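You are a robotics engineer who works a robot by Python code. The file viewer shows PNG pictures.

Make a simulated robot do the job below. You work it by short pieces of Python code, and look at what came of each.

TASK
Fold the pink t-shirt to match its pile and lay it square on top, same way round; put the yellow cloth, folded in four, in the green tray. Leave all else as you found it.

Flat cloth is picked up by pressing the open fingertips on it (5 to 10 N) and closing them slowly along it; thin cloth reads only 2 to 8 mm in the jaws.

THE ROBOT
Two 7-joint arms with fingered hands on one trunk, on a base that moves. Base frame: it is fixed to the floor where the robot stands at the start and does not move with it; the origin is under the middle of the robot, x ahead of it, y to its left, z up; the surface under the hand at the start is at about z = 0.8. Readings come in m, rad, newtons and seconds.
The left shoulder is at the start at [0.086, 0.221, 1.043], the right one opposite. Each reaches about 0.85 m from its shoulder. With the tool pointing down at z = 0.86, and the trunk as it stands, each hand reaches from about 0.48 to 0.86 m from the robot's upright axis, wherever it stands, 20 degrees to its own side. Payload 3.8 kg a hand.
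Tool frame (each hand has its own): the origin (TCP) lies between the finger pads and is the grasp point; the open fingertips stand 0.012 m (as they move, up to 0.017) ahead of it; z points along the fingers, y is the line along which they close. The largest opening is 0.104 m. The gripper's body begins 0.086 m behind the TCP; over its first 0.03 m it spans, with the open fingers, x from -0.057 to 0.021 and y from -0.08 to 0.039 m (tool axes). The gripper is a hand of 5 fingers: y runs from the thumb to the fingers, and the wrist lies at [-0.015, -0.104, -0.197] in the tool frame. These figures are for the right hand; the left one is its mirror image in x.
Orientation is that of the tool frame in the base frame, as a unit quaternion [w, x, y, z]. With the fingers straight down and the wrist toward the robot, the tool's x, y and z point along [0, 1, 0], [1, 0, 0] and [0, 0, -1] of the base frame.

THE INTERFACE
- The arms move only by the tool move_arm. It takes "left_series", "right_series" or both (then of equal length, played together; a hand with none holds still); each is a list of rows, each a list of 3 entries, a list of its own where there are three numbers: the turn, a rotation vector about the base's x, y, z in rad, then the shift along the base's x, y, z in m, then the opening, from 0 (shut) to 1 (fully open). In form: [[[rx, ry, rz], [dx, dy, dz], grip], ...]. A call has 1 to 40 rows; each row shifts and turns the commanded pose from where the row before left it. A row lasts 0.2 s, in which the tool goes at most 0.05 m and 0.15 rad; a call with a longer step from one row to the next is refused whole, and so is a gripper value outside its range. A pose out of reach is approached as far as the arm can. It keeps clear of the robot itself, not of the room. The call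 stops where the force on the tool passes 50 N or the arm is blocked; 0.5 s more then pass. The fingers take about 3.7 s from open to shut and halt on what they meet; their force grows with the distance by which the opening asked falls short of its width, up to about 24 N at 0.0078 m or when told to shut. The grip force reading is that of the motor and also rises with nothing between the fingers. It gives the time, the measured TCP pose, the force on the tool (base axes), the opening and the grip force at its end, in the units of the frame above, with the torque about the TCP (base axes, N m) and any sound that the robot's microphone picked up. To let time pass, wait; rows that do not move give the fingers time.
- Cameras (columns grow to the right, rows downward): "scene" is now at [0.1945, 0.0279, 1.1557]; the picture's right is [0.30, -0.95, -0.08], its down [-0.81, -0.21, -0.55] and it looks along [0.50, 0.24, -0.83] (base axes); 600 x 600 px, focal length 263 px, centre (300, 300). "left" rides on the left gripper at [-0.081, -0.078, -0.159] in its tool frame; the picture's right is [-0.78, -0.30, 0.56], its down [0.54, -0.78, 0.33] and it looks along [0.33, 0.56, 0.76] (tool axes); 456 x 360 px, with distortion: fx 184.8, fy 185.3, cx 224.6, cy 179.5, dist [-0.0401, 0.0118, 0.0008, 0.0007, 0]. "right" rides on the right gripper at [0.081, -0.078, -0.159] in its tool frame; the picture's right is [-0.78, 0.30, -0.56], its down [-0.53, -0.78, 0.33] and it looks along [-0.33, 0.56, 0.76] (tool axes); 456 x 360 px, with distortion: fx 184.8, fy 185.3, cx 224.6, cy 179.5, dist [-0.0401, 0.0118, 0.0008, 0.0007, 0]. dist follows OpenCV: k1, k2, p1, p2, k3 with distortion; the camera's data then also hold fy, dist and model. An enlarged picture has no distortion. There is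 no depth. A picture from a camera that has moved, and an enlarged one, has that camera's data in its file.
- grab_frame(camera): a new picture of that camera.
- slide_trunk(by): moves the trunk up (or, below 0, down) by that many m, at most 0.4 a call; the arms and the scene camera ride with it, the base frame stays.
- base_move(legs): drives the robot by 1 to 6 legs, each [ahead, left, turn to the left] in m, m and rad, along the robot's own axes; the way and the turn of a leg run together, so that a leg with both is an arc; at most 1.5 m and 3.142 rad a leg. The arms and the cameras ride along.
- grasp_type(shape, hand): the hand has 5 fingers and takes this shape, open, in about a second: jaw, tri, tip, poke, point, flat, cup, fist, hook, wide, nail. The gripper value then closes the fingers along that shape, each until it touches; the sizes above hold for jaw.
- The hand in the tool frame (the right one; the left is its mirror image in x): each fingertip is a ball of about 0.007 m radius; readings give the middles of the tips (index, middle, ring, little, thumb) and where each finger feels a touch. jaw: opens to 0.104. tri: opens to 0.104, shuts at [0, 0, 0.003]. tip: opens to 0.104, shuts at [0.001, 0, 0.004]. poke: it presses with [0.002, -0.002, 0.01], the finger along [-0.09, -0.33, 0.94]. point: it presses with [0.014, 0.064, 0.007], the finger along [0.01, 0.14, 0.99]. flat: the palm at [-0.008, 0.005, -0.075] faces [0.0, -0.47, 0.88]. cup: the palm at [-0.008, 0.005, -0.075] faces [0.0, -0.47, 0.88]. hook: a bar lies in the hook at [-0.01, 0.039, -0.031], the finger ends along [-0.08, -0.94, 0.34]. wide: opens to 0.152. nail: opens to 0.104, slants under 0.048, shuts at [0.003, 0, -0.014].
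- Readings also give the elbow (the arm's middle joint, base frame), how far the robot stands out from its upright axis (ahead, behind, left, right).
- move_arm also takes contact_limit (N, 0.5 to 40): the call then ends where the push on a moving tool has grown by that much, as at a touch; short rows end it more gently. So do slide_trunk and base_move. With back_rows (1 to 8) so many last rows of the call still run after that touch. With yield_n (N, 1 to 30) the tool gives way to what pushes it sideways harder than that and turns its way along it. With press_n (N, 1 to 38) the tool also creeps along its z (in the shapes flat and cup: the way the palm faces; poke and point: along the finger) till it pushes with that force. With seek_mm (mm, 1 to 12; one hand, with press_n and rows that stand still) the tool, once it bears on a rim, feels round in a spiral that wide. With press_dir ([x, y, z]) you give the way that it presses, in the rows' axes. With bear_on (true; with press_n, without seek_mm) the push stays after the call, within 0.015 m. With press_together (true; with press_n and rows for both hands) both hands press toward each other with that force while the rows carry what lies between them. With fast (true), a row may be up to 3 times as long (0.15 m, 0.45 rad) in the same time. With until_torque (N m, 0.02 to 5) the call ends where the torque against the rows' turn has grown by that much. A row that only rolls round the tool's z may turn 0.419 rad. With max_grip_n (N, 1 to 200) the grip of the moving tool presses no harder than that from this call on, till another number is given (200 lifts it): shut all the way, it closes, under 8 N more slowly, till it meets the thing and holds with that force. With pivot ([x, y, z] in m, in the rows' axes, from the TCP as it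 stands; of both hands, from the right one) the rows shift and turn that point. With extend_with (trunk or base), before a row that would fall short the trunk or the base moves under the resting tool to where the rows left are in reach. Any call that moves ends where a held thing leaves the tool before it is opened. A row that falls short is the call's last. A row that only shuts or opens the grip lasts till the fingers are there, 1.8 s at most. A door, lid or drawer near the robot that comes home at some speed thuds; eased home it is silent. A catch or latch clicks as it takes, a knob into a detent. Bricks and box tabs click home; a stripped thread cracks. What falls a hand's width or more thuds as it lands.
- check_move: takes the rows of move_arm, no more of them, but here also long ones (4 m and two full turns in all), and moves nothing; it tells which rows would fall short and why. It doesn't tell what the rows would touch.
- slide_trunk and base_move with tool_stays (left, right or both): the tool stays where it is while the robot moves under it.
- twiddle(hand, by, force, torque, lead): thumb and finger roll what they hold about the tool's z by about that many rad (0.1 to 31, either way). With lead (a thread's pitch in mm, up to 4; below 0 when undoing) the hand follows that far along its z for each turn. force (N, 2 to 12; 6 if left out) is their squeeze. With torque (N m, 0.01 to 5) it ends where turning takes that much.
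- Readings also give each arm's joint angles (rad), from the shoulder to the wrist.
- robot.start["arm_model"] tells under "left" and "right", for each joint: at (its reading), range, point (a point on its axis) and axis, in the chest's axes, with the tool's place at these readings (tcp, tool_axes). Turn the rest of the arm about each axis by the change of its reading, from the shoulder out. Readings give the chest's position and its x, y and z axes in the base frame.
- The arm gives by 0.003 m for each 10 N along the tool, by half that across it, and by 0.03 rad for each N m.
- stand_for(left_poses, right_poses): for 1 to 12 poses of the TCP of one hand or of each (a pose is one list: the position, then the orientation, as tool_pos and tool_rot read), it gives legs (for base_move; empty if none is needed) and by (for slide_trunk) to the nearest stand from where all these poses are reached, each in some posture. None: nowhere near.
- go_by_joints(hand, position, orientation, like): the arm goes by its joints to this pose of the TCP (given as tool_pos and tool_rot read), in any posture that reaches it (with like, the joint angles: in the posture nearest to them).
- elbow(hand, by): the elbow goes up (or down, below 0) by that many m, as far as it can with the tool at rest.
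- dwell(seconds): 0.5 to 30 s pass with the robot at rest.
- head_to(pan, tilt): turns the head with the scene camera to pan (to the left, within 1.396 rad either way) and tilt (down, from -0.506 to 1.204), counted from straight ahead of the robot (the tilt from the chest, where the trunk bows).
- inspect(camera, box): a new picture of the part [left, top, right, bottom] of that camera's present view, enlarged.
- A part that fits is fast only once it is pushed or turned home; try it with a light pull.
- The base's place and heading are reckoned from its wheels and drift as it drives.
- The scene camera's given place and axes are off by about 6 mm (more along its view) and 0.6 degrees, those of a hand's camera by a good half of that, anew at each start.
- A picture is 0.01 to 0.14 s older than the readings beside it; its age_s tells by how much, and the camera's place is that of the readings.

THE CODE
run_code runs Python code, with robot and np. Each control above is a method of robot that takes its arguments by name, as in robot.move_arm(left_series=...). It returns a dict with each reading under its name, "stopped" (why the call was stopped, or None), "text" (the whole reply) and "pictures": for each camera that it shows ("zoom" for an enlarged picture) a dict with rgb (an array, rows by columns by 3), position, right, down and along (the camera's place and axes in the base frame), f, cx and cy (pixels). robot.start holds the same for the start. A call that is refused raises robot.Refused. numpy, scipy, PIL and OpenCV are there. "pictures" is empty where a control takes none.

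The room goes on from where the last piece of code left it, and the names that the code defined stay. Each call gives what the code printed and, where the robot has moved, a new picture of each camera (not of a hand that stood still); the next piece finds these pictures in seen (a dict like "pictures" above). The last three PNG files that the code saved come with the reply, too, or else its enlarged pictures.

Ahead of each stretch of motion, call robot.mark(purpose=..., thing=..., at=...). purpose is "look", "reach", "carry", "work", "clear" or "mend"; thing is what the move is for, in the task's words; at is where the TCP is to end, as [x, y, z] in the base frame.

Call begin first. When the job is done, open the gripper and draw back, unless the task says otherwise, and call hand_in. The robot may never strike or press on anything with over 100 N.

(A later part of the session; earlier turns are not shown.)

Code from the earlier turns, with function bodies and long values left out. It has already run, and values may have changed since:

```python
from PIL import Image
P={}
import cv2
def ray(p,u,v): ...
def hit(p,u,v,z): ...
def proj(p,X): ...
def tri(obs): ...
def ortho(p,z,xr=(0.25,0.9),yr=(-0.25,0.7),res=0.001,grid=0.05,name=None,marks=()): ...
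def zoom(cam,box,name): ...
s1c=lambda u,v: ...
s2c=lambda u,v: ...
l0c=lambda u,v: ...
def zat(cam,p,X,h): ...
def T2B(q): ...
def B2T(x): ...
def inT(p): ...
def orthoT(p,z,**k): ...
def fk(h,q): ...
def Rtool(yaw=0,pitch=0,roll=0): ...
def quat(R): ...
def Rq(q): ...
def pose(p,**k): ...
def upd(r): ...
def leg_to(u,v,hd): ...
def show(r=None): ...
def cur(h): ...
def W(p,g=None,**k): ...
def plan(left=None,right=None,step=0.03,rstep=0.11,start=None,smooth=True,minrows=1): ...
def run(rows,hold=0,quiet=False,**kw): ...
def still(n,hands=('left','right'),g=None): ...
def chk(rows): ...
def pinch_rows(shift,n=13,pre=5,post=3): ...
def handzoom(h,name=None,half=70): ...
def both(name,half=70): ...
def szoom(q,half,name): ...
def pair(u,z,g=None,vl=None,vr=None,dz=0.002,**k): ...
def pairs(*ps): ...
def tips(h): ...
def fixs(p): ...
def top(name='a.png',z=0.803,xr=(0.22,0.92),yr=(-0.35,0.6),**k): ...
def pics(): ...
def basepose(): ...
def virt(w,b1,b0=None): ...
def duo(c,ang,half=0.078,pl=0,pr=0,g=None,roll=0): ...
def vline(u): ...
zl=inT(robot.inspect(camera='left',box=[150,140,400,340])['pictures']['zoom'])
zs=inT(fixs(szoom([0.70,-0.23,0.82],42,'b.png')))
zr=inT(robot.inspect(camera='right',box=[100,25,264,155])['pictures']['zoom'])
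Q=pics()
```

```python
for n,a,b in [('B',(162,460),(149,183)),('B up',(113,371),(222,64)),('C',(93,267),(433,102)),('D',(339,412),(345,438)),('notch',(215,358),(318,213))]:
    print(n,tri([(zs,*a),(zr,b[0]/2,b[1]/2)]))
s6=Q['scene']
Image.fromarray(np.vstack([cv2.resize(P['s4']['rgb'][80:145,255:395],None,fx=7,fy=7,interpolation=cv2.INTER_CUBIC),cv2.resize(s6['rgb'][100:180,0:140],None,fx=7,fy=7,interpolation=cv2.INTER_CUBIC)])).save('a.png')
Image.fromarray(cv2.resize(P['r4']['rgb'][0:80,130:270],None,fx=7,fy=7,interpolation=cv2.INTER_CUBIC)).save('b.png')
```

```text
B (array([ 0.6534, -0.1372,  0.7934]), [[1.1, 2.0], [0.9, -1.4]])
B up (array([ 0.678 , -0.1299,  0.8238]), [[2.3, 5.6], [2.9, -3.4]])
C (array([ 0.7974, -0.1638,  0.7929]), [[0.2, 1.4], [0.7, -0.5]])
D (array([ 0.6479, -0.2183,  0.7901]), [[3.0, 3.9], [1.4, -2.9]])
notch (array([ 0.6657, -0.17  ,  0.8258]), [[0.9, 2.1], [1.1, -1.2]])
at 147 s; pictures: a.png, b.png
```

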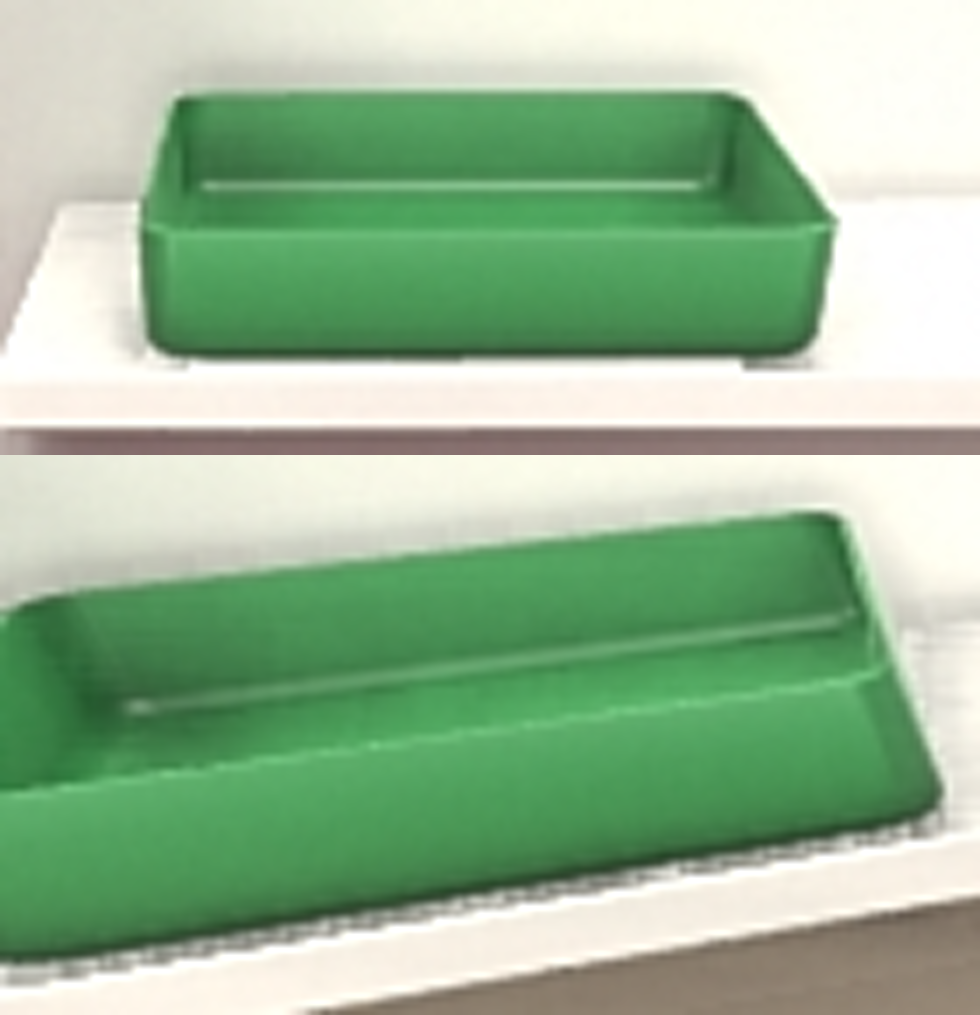

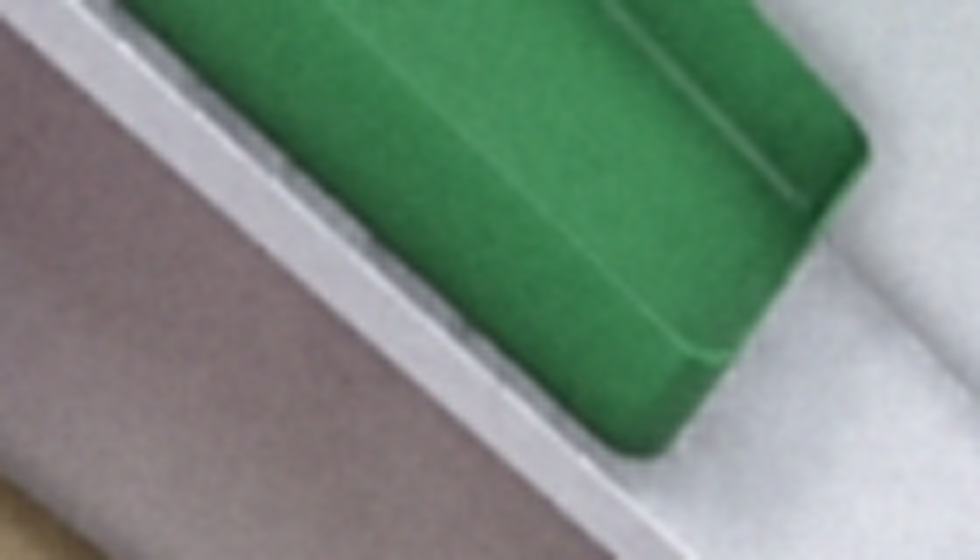

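```python
robot.mark(purpose='reach',thing='yellow cloth, near-left corner',at=list(T2B([0.665,-0.147,0.812])))
r=run(plan(left=[W([0.53,-0.02,0.945],0.28,yaw=-35,pitch=5)],right=[W([0.33,-0.26,1.03],0.3,yaw=-10,pitch=10)],step=0.035,rstep=0.12),quiet=True)
r=robot.base_move(legs=[[0.06,0,0]]); upd(r); print(r['stopped'],basepose())
ky=dict(yaw=-15)
rows=plan(left=[W([0.645,-0.135,0.90],0.28,yaw=-18,pitch=3),W([0.662,-0.147,0.865],0.28,**ky)],step=0.025)
chk(plan(left=[W([0.645,-0.135,0.90],0.28,yaw=-18,pitch=3),W([0.662,-0.147,0.865],0.28,**ky),W([0.662,-0.147,0.805],0.28,**ky),W([0.67,-0.10,0.87],**ky),W([0.66,0.05,0.93],yaw=-5),W([0.60,0.33,0.93],yaw=0)],step=0.03))
r=run(rows)
zs=inT(fixs(szoom([0.68,-0.18,0.82],42,'b.png')))
Q=pics(); ortho(Q['left'],0.812,xr=(0.56,0.86),yr=(-0.40,-0.06),res=0.0006,name='c.png'); handzoom('left','a.png',half=90);
```

```text
None (np.float64(0.008712627906306659), np.float64(0.08723869620166412), np.float64(-28.78056503444799))
every row is in reach
left fingertips at the last pose, as now bent (base frame): [[0.561, 0.421, 0.926], [0.558, 0.437, 0.926], [0.555, 0.454, 0.93], [0.555, 0.469, 0.942], [0.515, 0.419, 0.927]]
rows 7
stopped: None t 152.5
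left T [ 0.661 -0.146  0.866] F [-0.2, 0.2, 0.5] open 0.0308 gf 0.0 q [1.386, 0.326, -1.414, 1.038, 0.733, -1.134, 1.1] elbow [0.42 0.19 1.1 ]
right T [ 0.3806 -0.2888  1.0295] F [0.1, -0.4, -0.1] open 0.0316 gf 0.1 q [0.869, 0.852, -0.569, 2.154, 0.834, -1.407, 0.548] elbow [-0.03 -0.38  1.05]
["left joints allow a turn about the tool's z of: [1.222, -0.698]"]
at 152 s; pictures: scene, right, left, b.png, c.png, a.png
```

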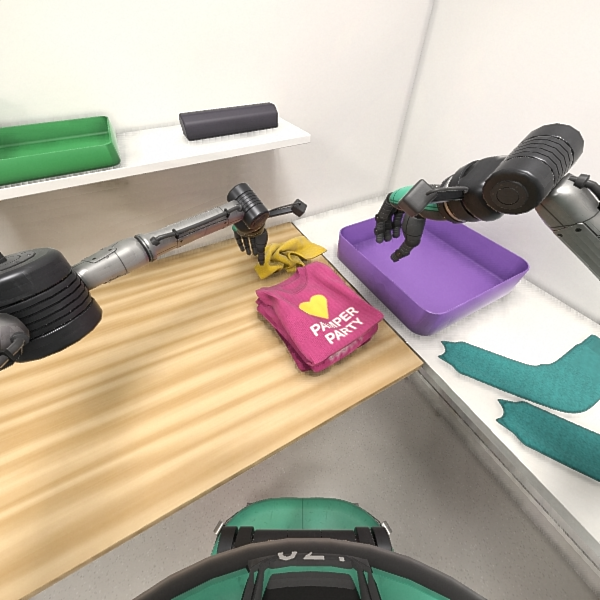

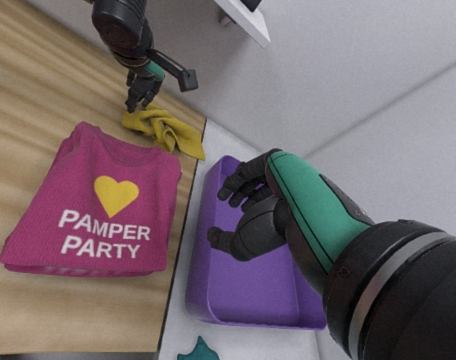

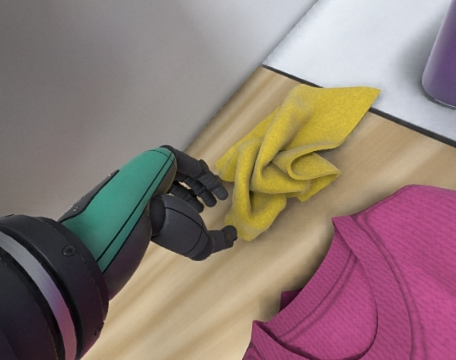

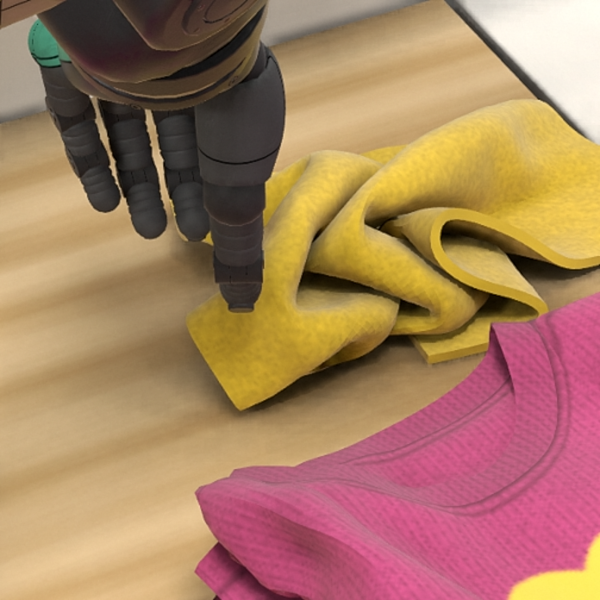

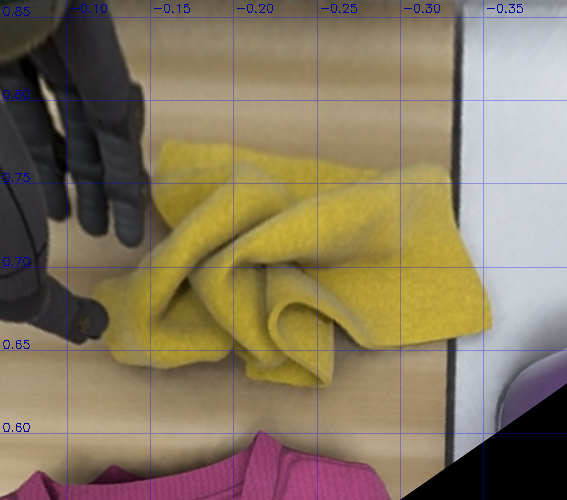

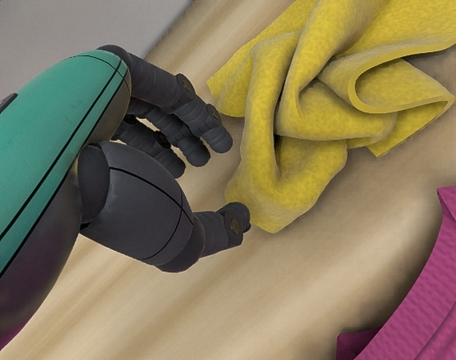

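```python
r=run(plan(left=[W([0.664,-0.146,0.820],0.28,**ky)],step=0.012),contact_limit=4,quiet=True)
robot.mark(purpose='work',thing='yellow cloth: pinch its corner',at=list(T2B([0.664,-0.146,0.812])))
r=run(pinch_rows({'left':[0,0,0]},n=9,pre=7),press_n=6)
zs=inT(fixs(szoom([0.68,-0.18,0.82],42,'b.png'))); handzoom('left','a.png',half=80);
```

```text
rows 19
stopped: None t 159.8
left T [ 0.6635 -0.1483  0.8173] F [0.5, -1.4, 6.7] open 0.0051 gf 23.7 q [1.314, 0.265, -1.422, 0.915, 0.681, -1.03, 1.101] elbow [0.41 0.18 1.08]
right T [ 0.38   -0.2889  1.0297] F [-0.2, -0.3, -0.3] open 0.0316 gf 0.1 q [0.869, 0.852, -0.569, 2.154, 0.834, -1.407, 0.548] elbow [-0.03 -0.38  1.05]
["left joints allow a turn about the tool's z of: [1.047, -0.524]"]
at 160 s; pictures: scene, left, b.png, a.png
```

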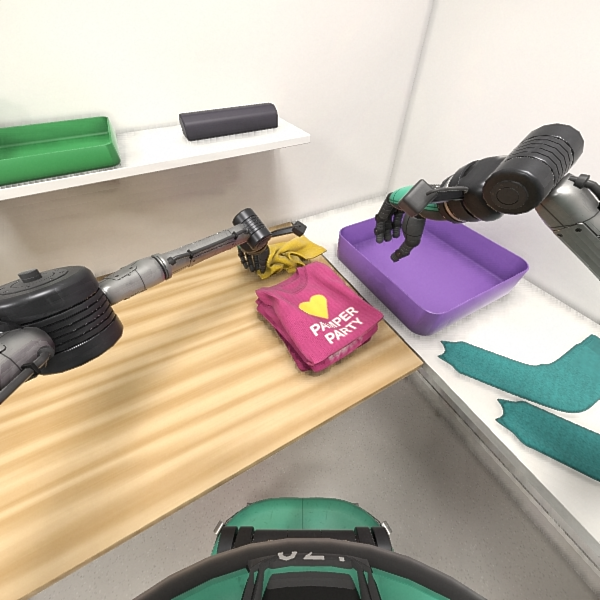

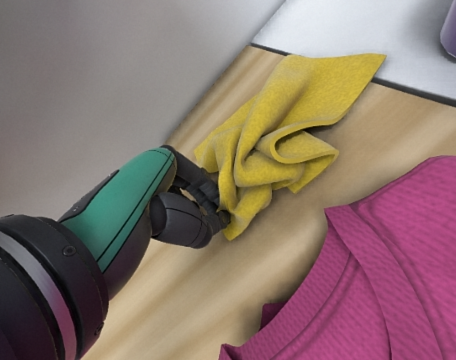

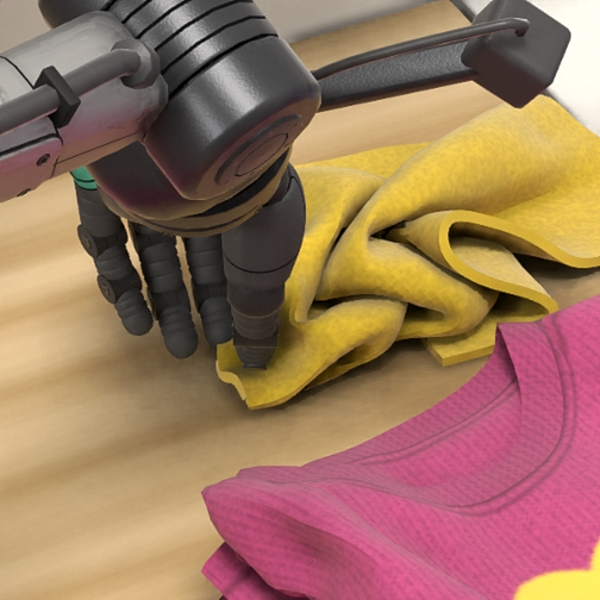

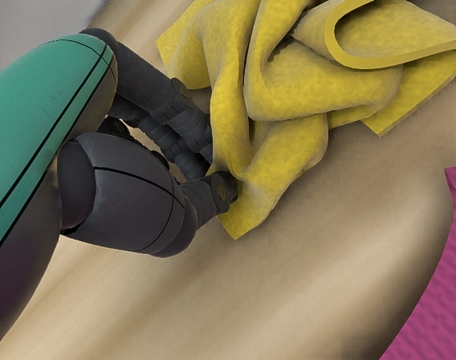

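```python
robot.mark(purpose='carry',thing='yellow cloth to the free part of the table',at=list(T2B([0.66,0.05,0.93])))
r=run(plan(left=[W([0.667,-0.14,0.845],**ky),W([0.672,-0.08,0.89],yaw=-12),W([0.668,0.02,0.925],yaw=-8)],step=0.018))
zs=inT(fixs(szoom([0.66,-0.1,0.86],80,'b.png'))); handzoom('left','a.png',half=80);
```

```text
rows 12
stopped: None t 162.8
left T [0.6683 0.0216 0.9214] F [0.1, 0.2, -0.1] open 0.0051 gf 24.2 q [1.351, 0.866, -1.299, 1.6, 0.785, -1.304, 1.145] elbow [0.42 0.35 1.12]
right T [ 0.3808 -0.289   1.0291] F [-0.2, -0.1, -0.3] open 0.0316 gf 0.0 q [0.869, 0.852, -0.569, 2.154, 0.833, -1.405, 0.548] elbow [-0.03 -0.38  1.05]
["left joints allow a turn about the tool's z of: [1.92, -1.745]"]
at 163 s; pictures: scene, left, b.png, a.png
```

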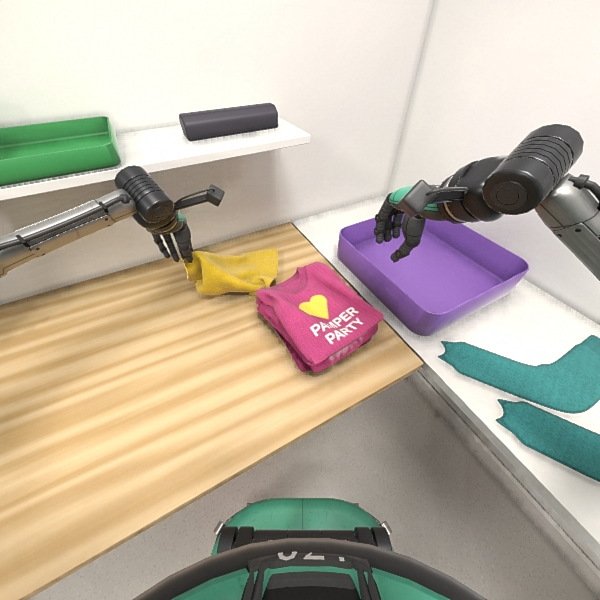

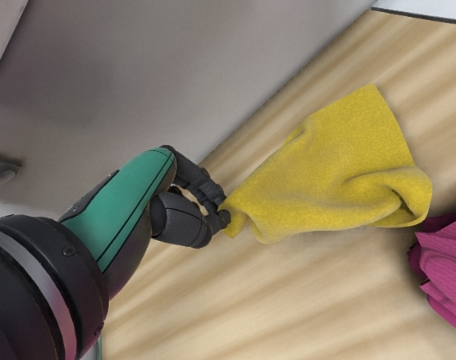

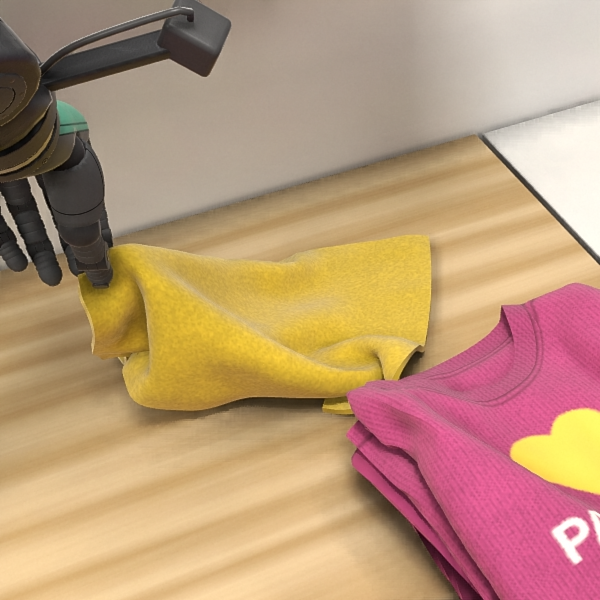

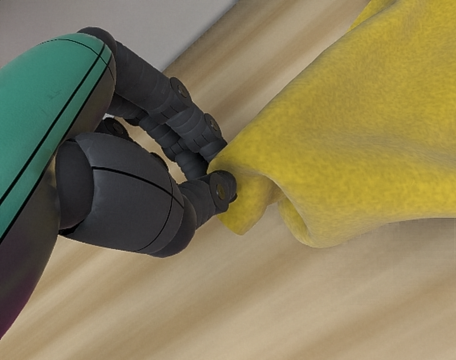

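```python
robot.mark(purpose='carry',thing='yellow cloth to the free part of the table',at=list(T2B([0.57,0.39,0.92])))
leg=leg_to(-0.04,0.13,0);print(leg)
r=robot.base_move(legs=[leg]); show(r); print(basepose())
top('a.png'); zs=inT(fixs(szoom([0.6,0.25,0.84],90,'b.png')))
```

```text
[-0.05831423463492216, 0.029532117585665353, 0.5023156204354726]
stopped: None t 165.2
left T [0.5735 0.3888 0.921 ] F [-0.1, 0.3, -0.2] open 0.0051 gf 24.3 q [1.351, 0.864, -1.3, 1.599, 0.785, -1.304, 1.143] elbow [0.2  0.56 1.12]
right T [ 0.4688 -0.0213  1.0288] F [0.2, -0.3, 0.0] open 0.0316 gf 0.1 q [0.869, 0.852, -0.569, 2.154, 0.833, -1.405, 0.548] elbow [ 0.15 -0.3   1.05]
(np.float64(-0.04137931906586463), np.float64(0.13344104298770065), np.float64(-0.41915417547224043))
at 165 s; pictures: scene, right, left, a.png, b.png
```

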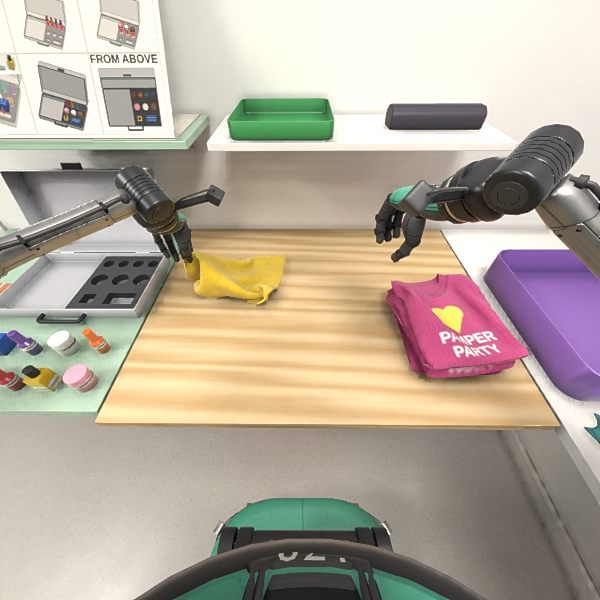

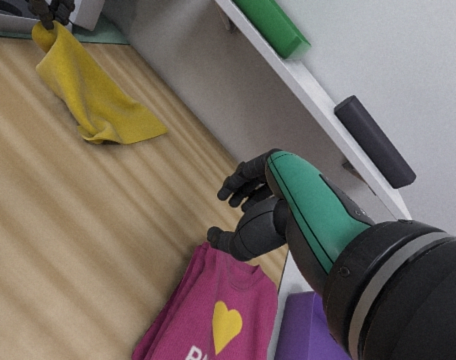

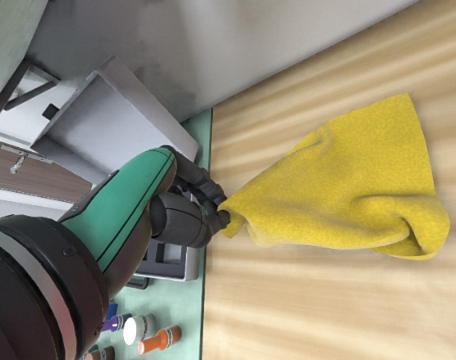

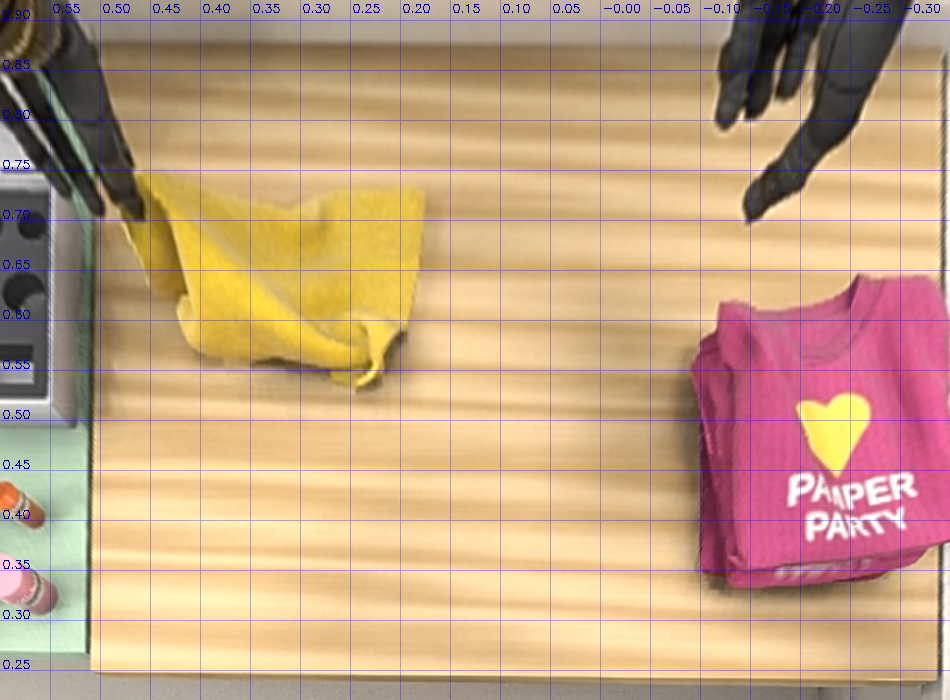

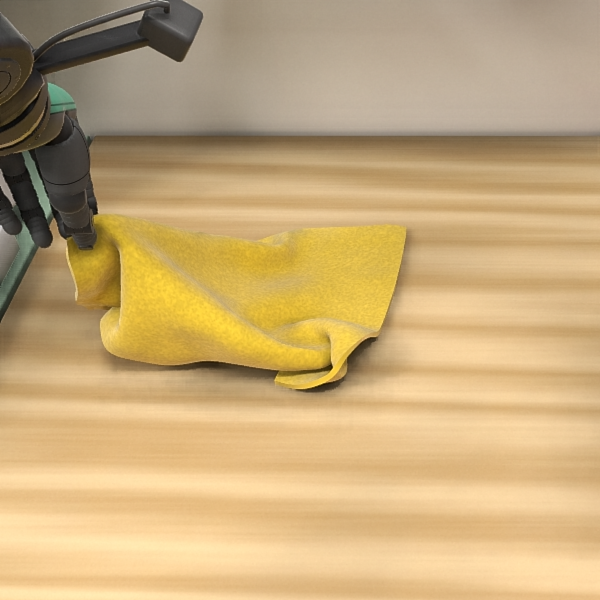

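```python
rows=plan(left=[W([0.55,0.35,1.0],yaw=0,pitch=5),W([0.53,0.30,1.14],yaw=-5,pitch=15)],step=0.025)
chk(rows)
robot.mark(purpose='work',thing='yellow cloth: shake out',at=list(T2B([0.53,0.30,1.14])))
r=run(rows)
zs=inT(fixs(szoom([0.53,0.30,0.97],100,'b.png')))
zr=inT(robot.inspect(camera='right',box=[0,0,190,150])['pictures']['zoom']); Image.fromarray(zr['rgb']).resize((912,720),Image.BICUBIC).save('a.png')
```

```text
every row is in reach
left fingertips at the last pose, as now bent (base frame): [[0.486, 0.379, 1.139], [0.483, 0.392, 1.14], [0.476, 0.41, 1.141], [0.473, 0.425, 1.154], [0.469, 0.381, 1.138]]
rows 10
stopped: None t 167.7
left T [0.5291 0.3001 1.1414] F [-0.2, 0.1, -0.4] open 0.0035 gf 24.0 q [1.602, 0.929, -1.103, 1.941, 0.972, -1.377, 0.869] elbow [0.2  0.57 1.18]
right T [ 0.4683 -0.021   1.0293] F [0.3, -0.3, -0.1] open 0.0316 gf 0.1 q [0.871, 0.852, -0.569, 2.155, 0.834, -1.408, 0.548] elbow [ 0.15 -0.3   1.05]
["left joints allow a turn about the tool's z of: [3.142, -2.618]"]
at 168 s; pictures: scene, left, b.png, a.png
```

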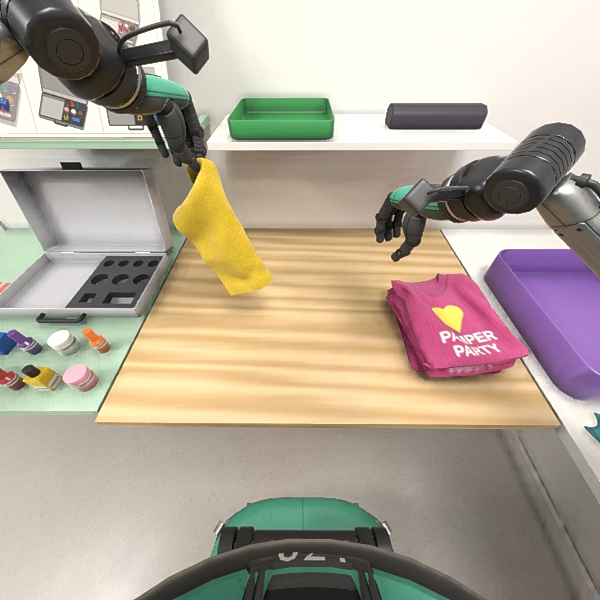

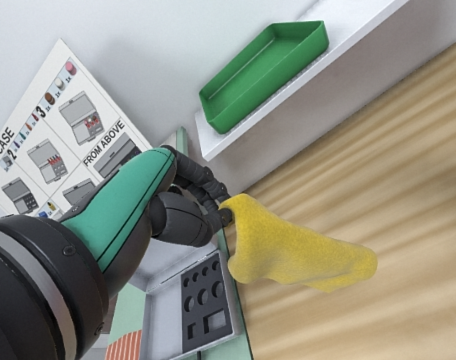

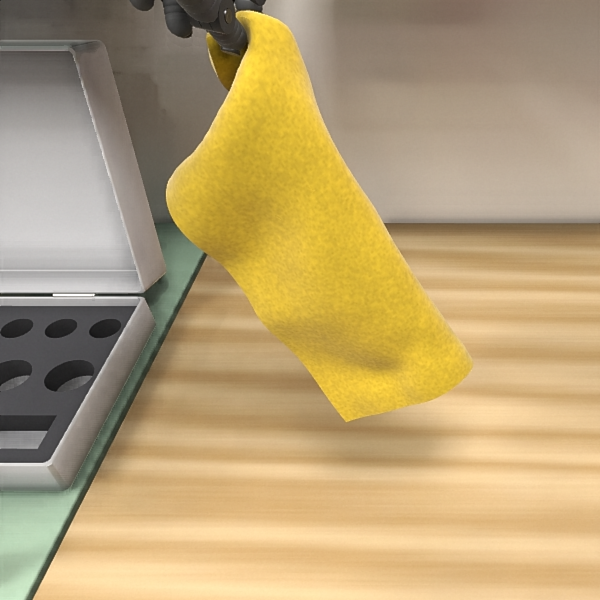

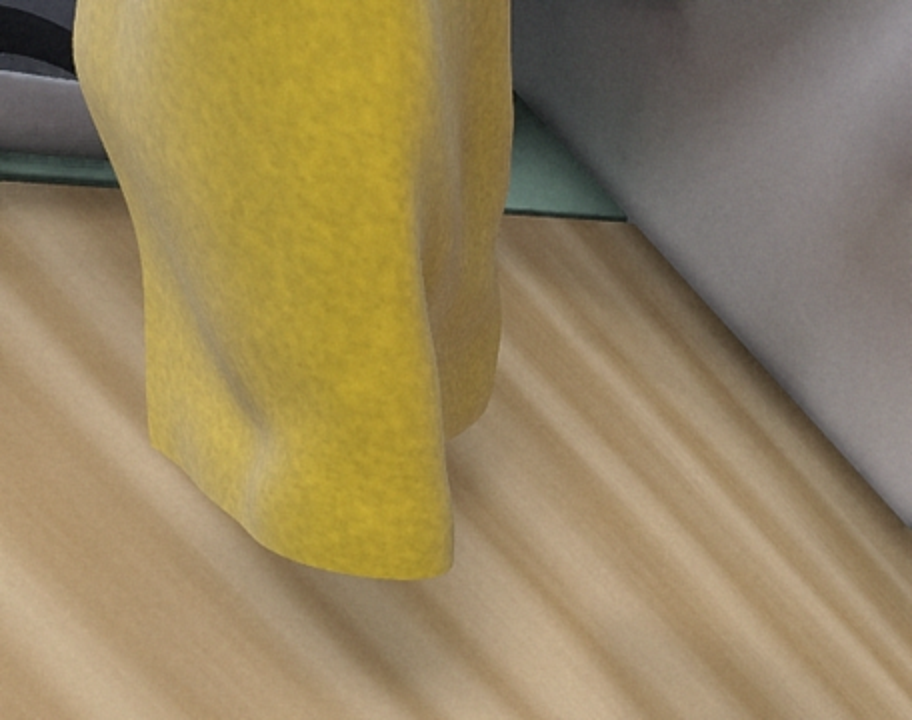

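```python
Q=pics()
print('D',tri([(zs,347,421),(zr,152/2,447/2)]))
print('U bottom',tri([(zs,471,368),(zr,440/2,578/2),(Q['left'],376,268)]))
print('bulge',tri([(zs,167,195),(Q['left'],232,272)]))
print('A',hit(zr,487/2,408/2,0.87),hit(zr,487/2,408/2,0.90))
Image.fromarray(robot.inspect(camera='left',box=[190,160,400,325])['pictures']['zoom']['rgb']).resize((912,720),Image.BICUBIC).save('a.png')
Image.fromarray(Q['right']['rgb']).save('b.png')
```

```text
D (array([0.4798, 0.2756, 0.8939]), [[1.4, 2.4], [0.9, -3.1]])
U bottom (array([0.4895, 0.1931, 0.9292]), [[-11.0, 9.9], [-19.1, -8.4], [3.7, -13.0]])
bulge (array([0.5153, 0.3605, 1.0561]), [[-2.4, -0.6], [0.8, -0.5]])
A [0.6063 0.2952 0.87  ] [0.5801 0.2681 0.9   ]
at 170 s; pictures: a.png, b.png
```

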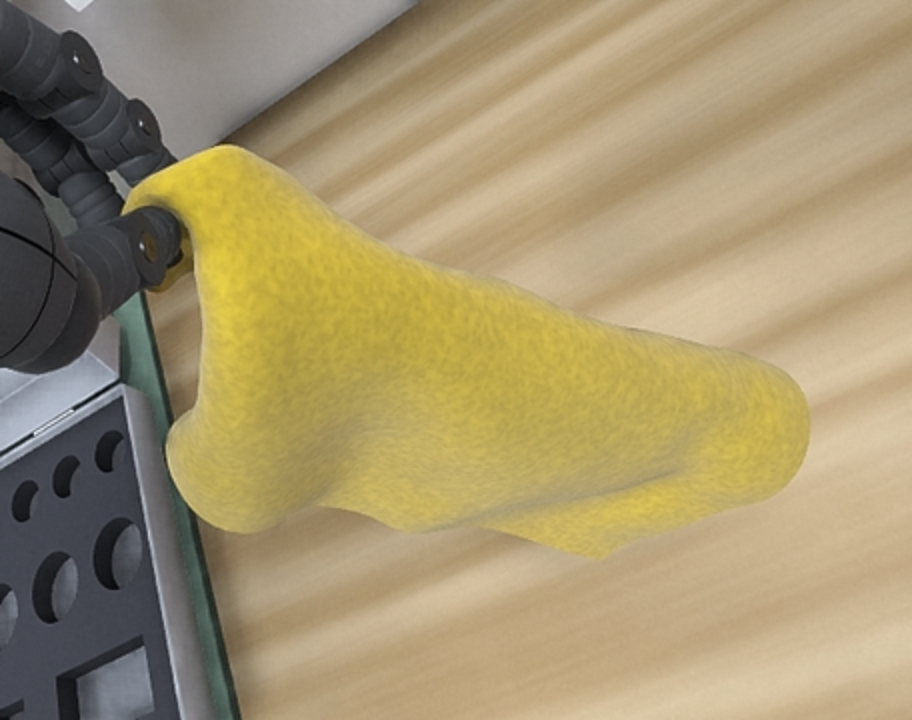

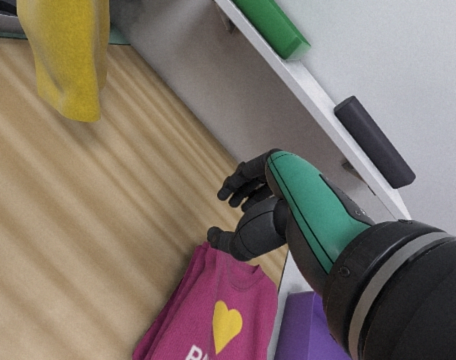

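```python
wp=[W([0.60,0.24,1.10],yaw=-88,pitch=5,roll=25),W([0.615,0.22,1.05],yaw=-90,pitch=5,roll=30),W([0.56,0.22,1.0],yaw=-90,pitch=5,roll=32),W([0.46,0.22,0.91],yaw=-90,pitch=5,roll=35),W([0.36,0.22,0.85],yaw=-90,pitch=5,roll=35)]
chk(plan(left=wp,step=0.03))
robot.mark(purpose='work',thing='yellow cloth: lay it out',at=list(T2B([0.36,0.22,0.85])))
r=run(plan(left=wp[:1],step=0.025,rstep=0.09))
zs=inT(fixs(szoom([0.58,0.22,0.95],100,'b.png')))
```

```text
every row is in reach
left fingertips at the last pose, as now bent (base frame): [[0.318, 0.263, 0.841], [0.331, 0.268, 0.853], [0.343, 0.276, 0.865], [0.348, 0.278, 0.884], [0.318, 0.279, 0.847]]
rows 16
stopped: None t 173.3
left T [0.6008 0.239  1.0991] F [0.2, 0.2, -0.2] open 0.002 gf 24.0 q [1.55, 0.616, -1.063, 1.26, 1.714, -1.197, -1.096] elbow [0.25 0.5  1.16]
right T [ 0.4685 -0.0214  1.0292] F [-0.3, -0.4, 0.2] open 0.0316 gf 0.1 q [0.867, 0.852, -0.571, 2.154, 0.831, -1.403, 0.548] elbow [ 0.15 -0.3   1.05]
["left joints allow a turn about the tool's z of: [1.047, -4.014]"]
at 174 s; pictures: scene, left, b.png
```

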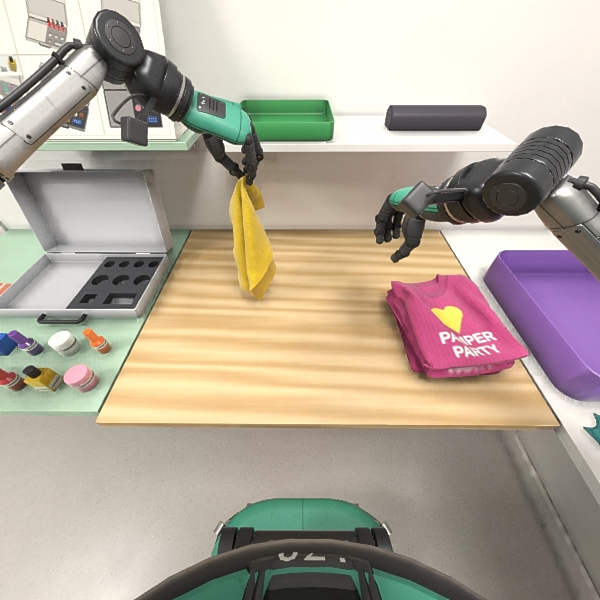

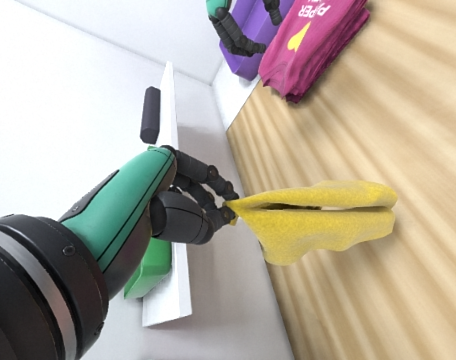

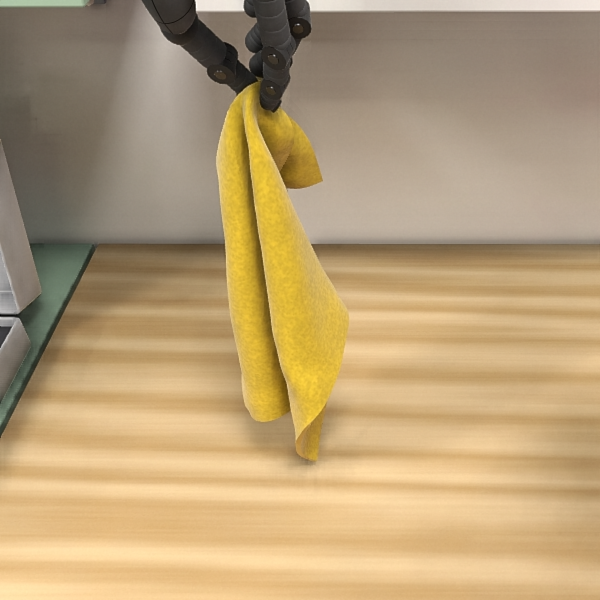

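```python
wp=[W([0.595,0.235,1.065],yaw=-90,pitch=5,roll=27),W([0.55,0.23,1.01],yaw=-90,pitch=5,roll=30),W([0.46,0.23,0.92],yaw=-90,pitch=5,roll=33),W([0.35,0.23,0.845],yaw=-90,pitch=5,roll=35)]
r=run(plan(left=wp,step=0.02))
zs=inT(fixs(szoom([0.50,0.22,0.82],100,'b.png'))); top('a.png',z=0.805,xr=(0.25,0.8),yr=(-0.05,0.5),res=0.0008);
```

```text
rows 19
stopped: None t 181.2
left T [0.3492 0.2312 0.8453] F [-0.2, 0.2, -0.2] open 0.0 gf 24.1 q [0.768, 1.243, -1.25, 2.323, 0.735, -0.457, -0.482] elbow [0.08 0.62 1.09]
right T [ 0.468  -0.0212  1.0294] F [0.3, -0.1, 0.2] open 0.0316 gf 0.0 q [0.871, 0.852, -0.569, 2.154, 0.834, -1.407, 0.548] elbow [ 0.15 -0.3   1.05]
["left joints allow a turn about the tool's z of: [4.014, -2.094]"]
at 181 s; pictures: scene, left, b.png, a.png
```

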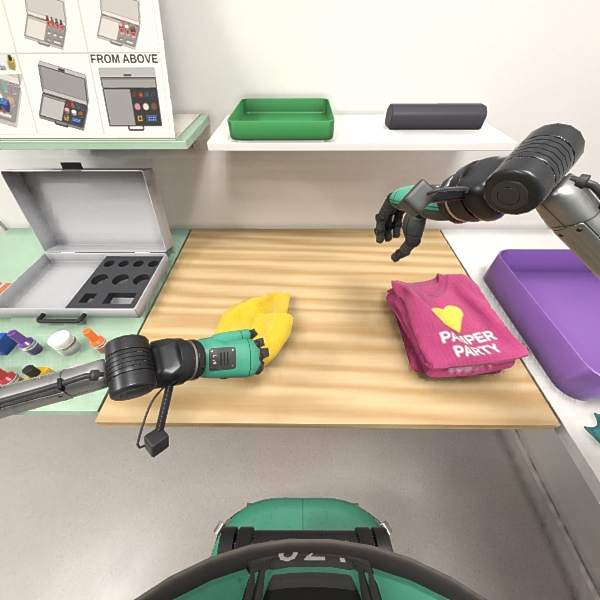

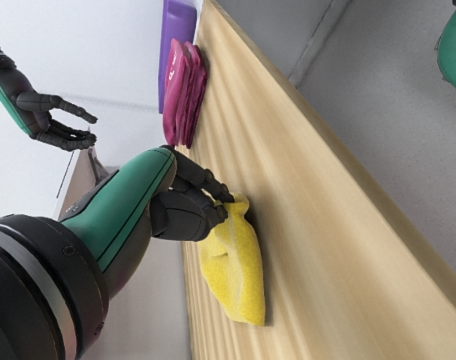

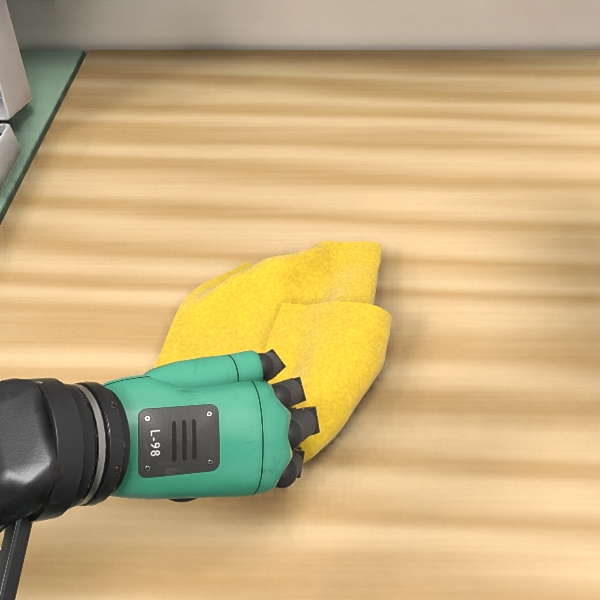

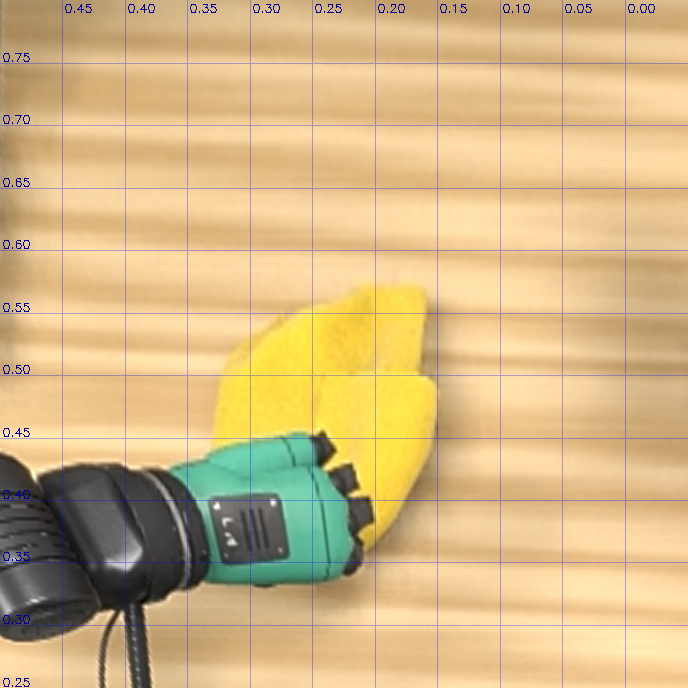

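```python
robot.mark(purpose='clear',thing='yellow cloth',at=list(T2B([0.42,0.40,0.96])))
r=run(plan(left=[W([0.345,0.232,0.85],0.15,yaw=-90,pitch=5,roll=33),W([0.335,0.245,0.89],0.3,yaw=-85,pitch=5,roll=25),W([0.42,0.40,0.97],0.3,yaw=-15,pitch=5)],step=0.03,rstep=0.12))
zs=inT(fixs(szoom([0.46,0.24,0.81],62,'b.png'))); top('a.png',z=0.805,xr=(0.25,0.7),yr=(0.0,0.45),res=0.0007)
pl=robot.grab_frame(camera='left')['pictures']['left']; u_,v_=proj(pl,T2B([0.46,0.24,0.81])); print(u_,v_)
```

```text
rows 16
stopped: None t 185.0
left T [0.4208 0.3993 0.97  ] F [-0.1, 0.2, 0.1] open 0.0324 gf 0.1 q [0.963, 1.506, -0.913, 2.257, 1.098, -0.92, 0.625] elbow [0.05 0.65 1.17]
right T [ 0.468  -0.0212  1.0294] F [0.3, -0.1, 0.0] open 0.0316 gf 0.0 q [0.871, 0.852, -0.569, 2.154, 0.834, -1.407, 0.548] elbow [ 0.15 -0.3   1.05]
["left joints allow a turn about the tool's z of: [3.491, -2.269]"]
336.32388987756667 157.5633634109668
at 185 s; pictures: scene, left, b.png, a.png
```

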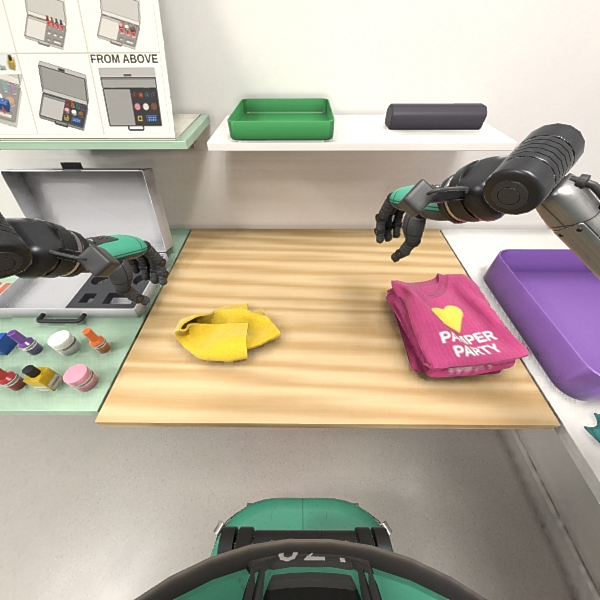

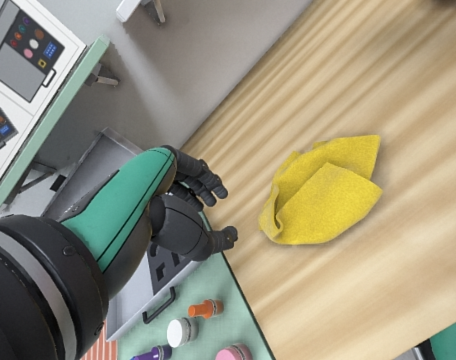

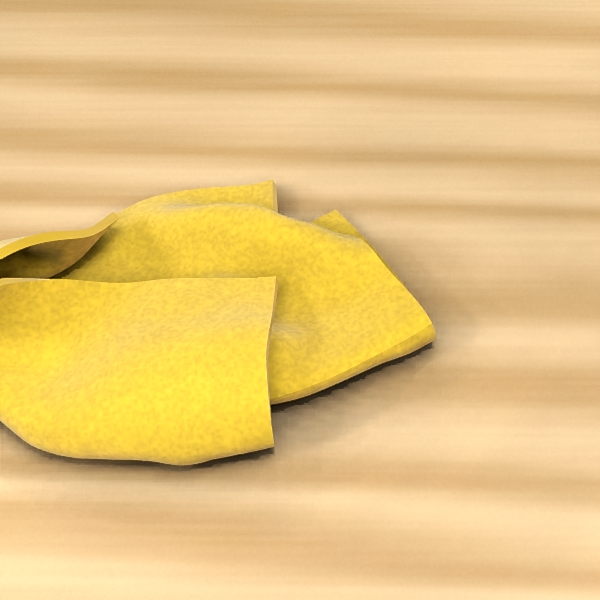

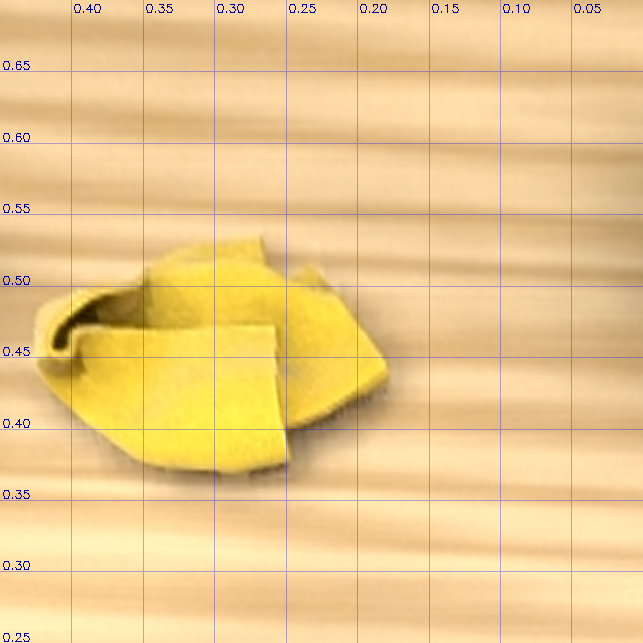

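```python
zs=inT(fixs(szoom([0.455,0.30,0.81],62,'b.png')))
zl=inT(robot.inspect(camera='left',box=[240,120,405,250])['pictures']['zoom']); Image.fromarray(zl['rgb']).resize((912,720),Image.BICUBIC).save('a.png')
pr=robot.grab_frame(camera='right')['pictures']['right']; print(proj(pr,T2B([0.455,0.30,0.81])))
zr=inT(robot.inspect(camera='right',box=[0,30,190,180])['pictures']['zoom']); Image.fromarray(zr['rgb']).resize((912,720),Image.BICUBIC).save('c.png')
```

```text
[  7.2267 123.1785]
at 185 s; pictures: b.png, a.png, c.png
```

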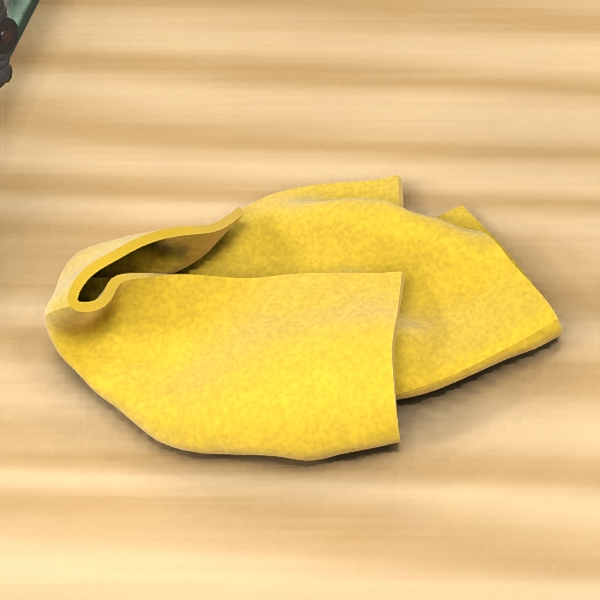

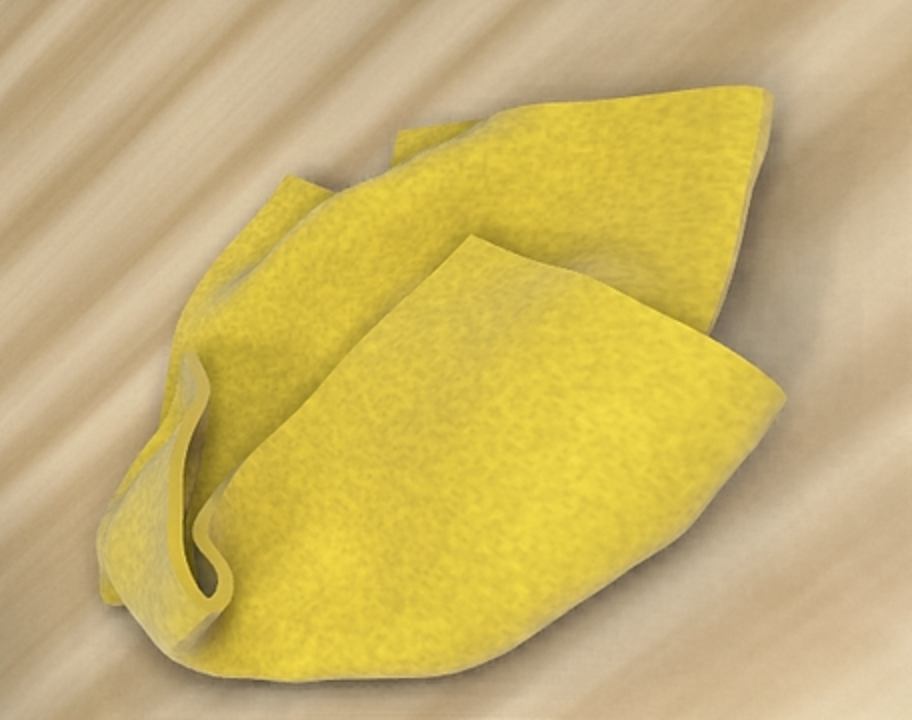

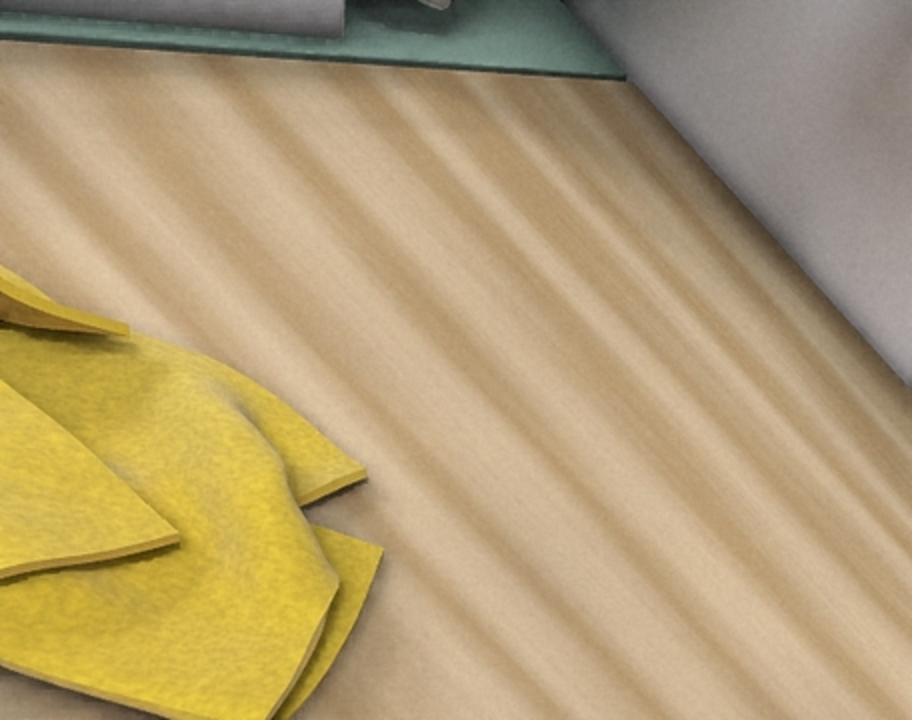

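```python
for n,a,b,c in [('F',(241,209),(190,353),(129,329)),('E',(402,273),(473,235),(179,541)),('G',(400,178),(291,176),(367,475)),('H',(462,206),(399,131),(384,549)),('curl',(78,308),(212,610),None),('bend',(160,231),(181,455),None),('Ebend',(118,274),(198,522),None),('foldR',(399,443),(786,398),None)]:
    ob=[(zs,*a),(zl,b[0]/2,b[1]/2)]+([(zr,c[0]/2,c[1]/2)] if c else [])
    print(n,tri(ob))
print(hit(zs,180,272,0.81),hit(zs,215,240,0.82))
```

```text
F (array([0.5067, 0.3419, 0.8102]), [[3.4, 2.5], [-0.9, 0.3], [-0.6, -2.1]])
E (array([0.4661, 0.2544, 0.8091]), [[4.4, 3.2], [-0.6, 0.5], [-0.4, -3.2]])
G (array([0.5409, 0.2676, 0.7953]), [[3.3, 1.8], [-0.5, 0.6], [-0.4, -1.9]])
H (array([0.5224, 0.2329, 0.7947]), [[2.6, 0.7], [-0.8, 0.4], [-0.8, -1.0]])
curl (array([0.4186, 0.3877, 0.8489]), [[-1.5, 1.4], [-0.2, -1.5]])
bend (array([0.4625, 0.3645, 0.846 ]), [[-3.0, 4.4], [-1.1, -3.8]])
Ebend (array([0.4395, 0.3754, 0.8477]), [[0.7, -0.9], [0.2, 1.0]])
foldR (array([0.3767, 0.2465, 0.8061]), [[0.5, -0.8], [0.3, 0.8]])
[0.4685 0.3653 0.81  ] [0.4804 0.3483 0.82  ]
at 185 s; pictures: none, as the robot has not moved
```

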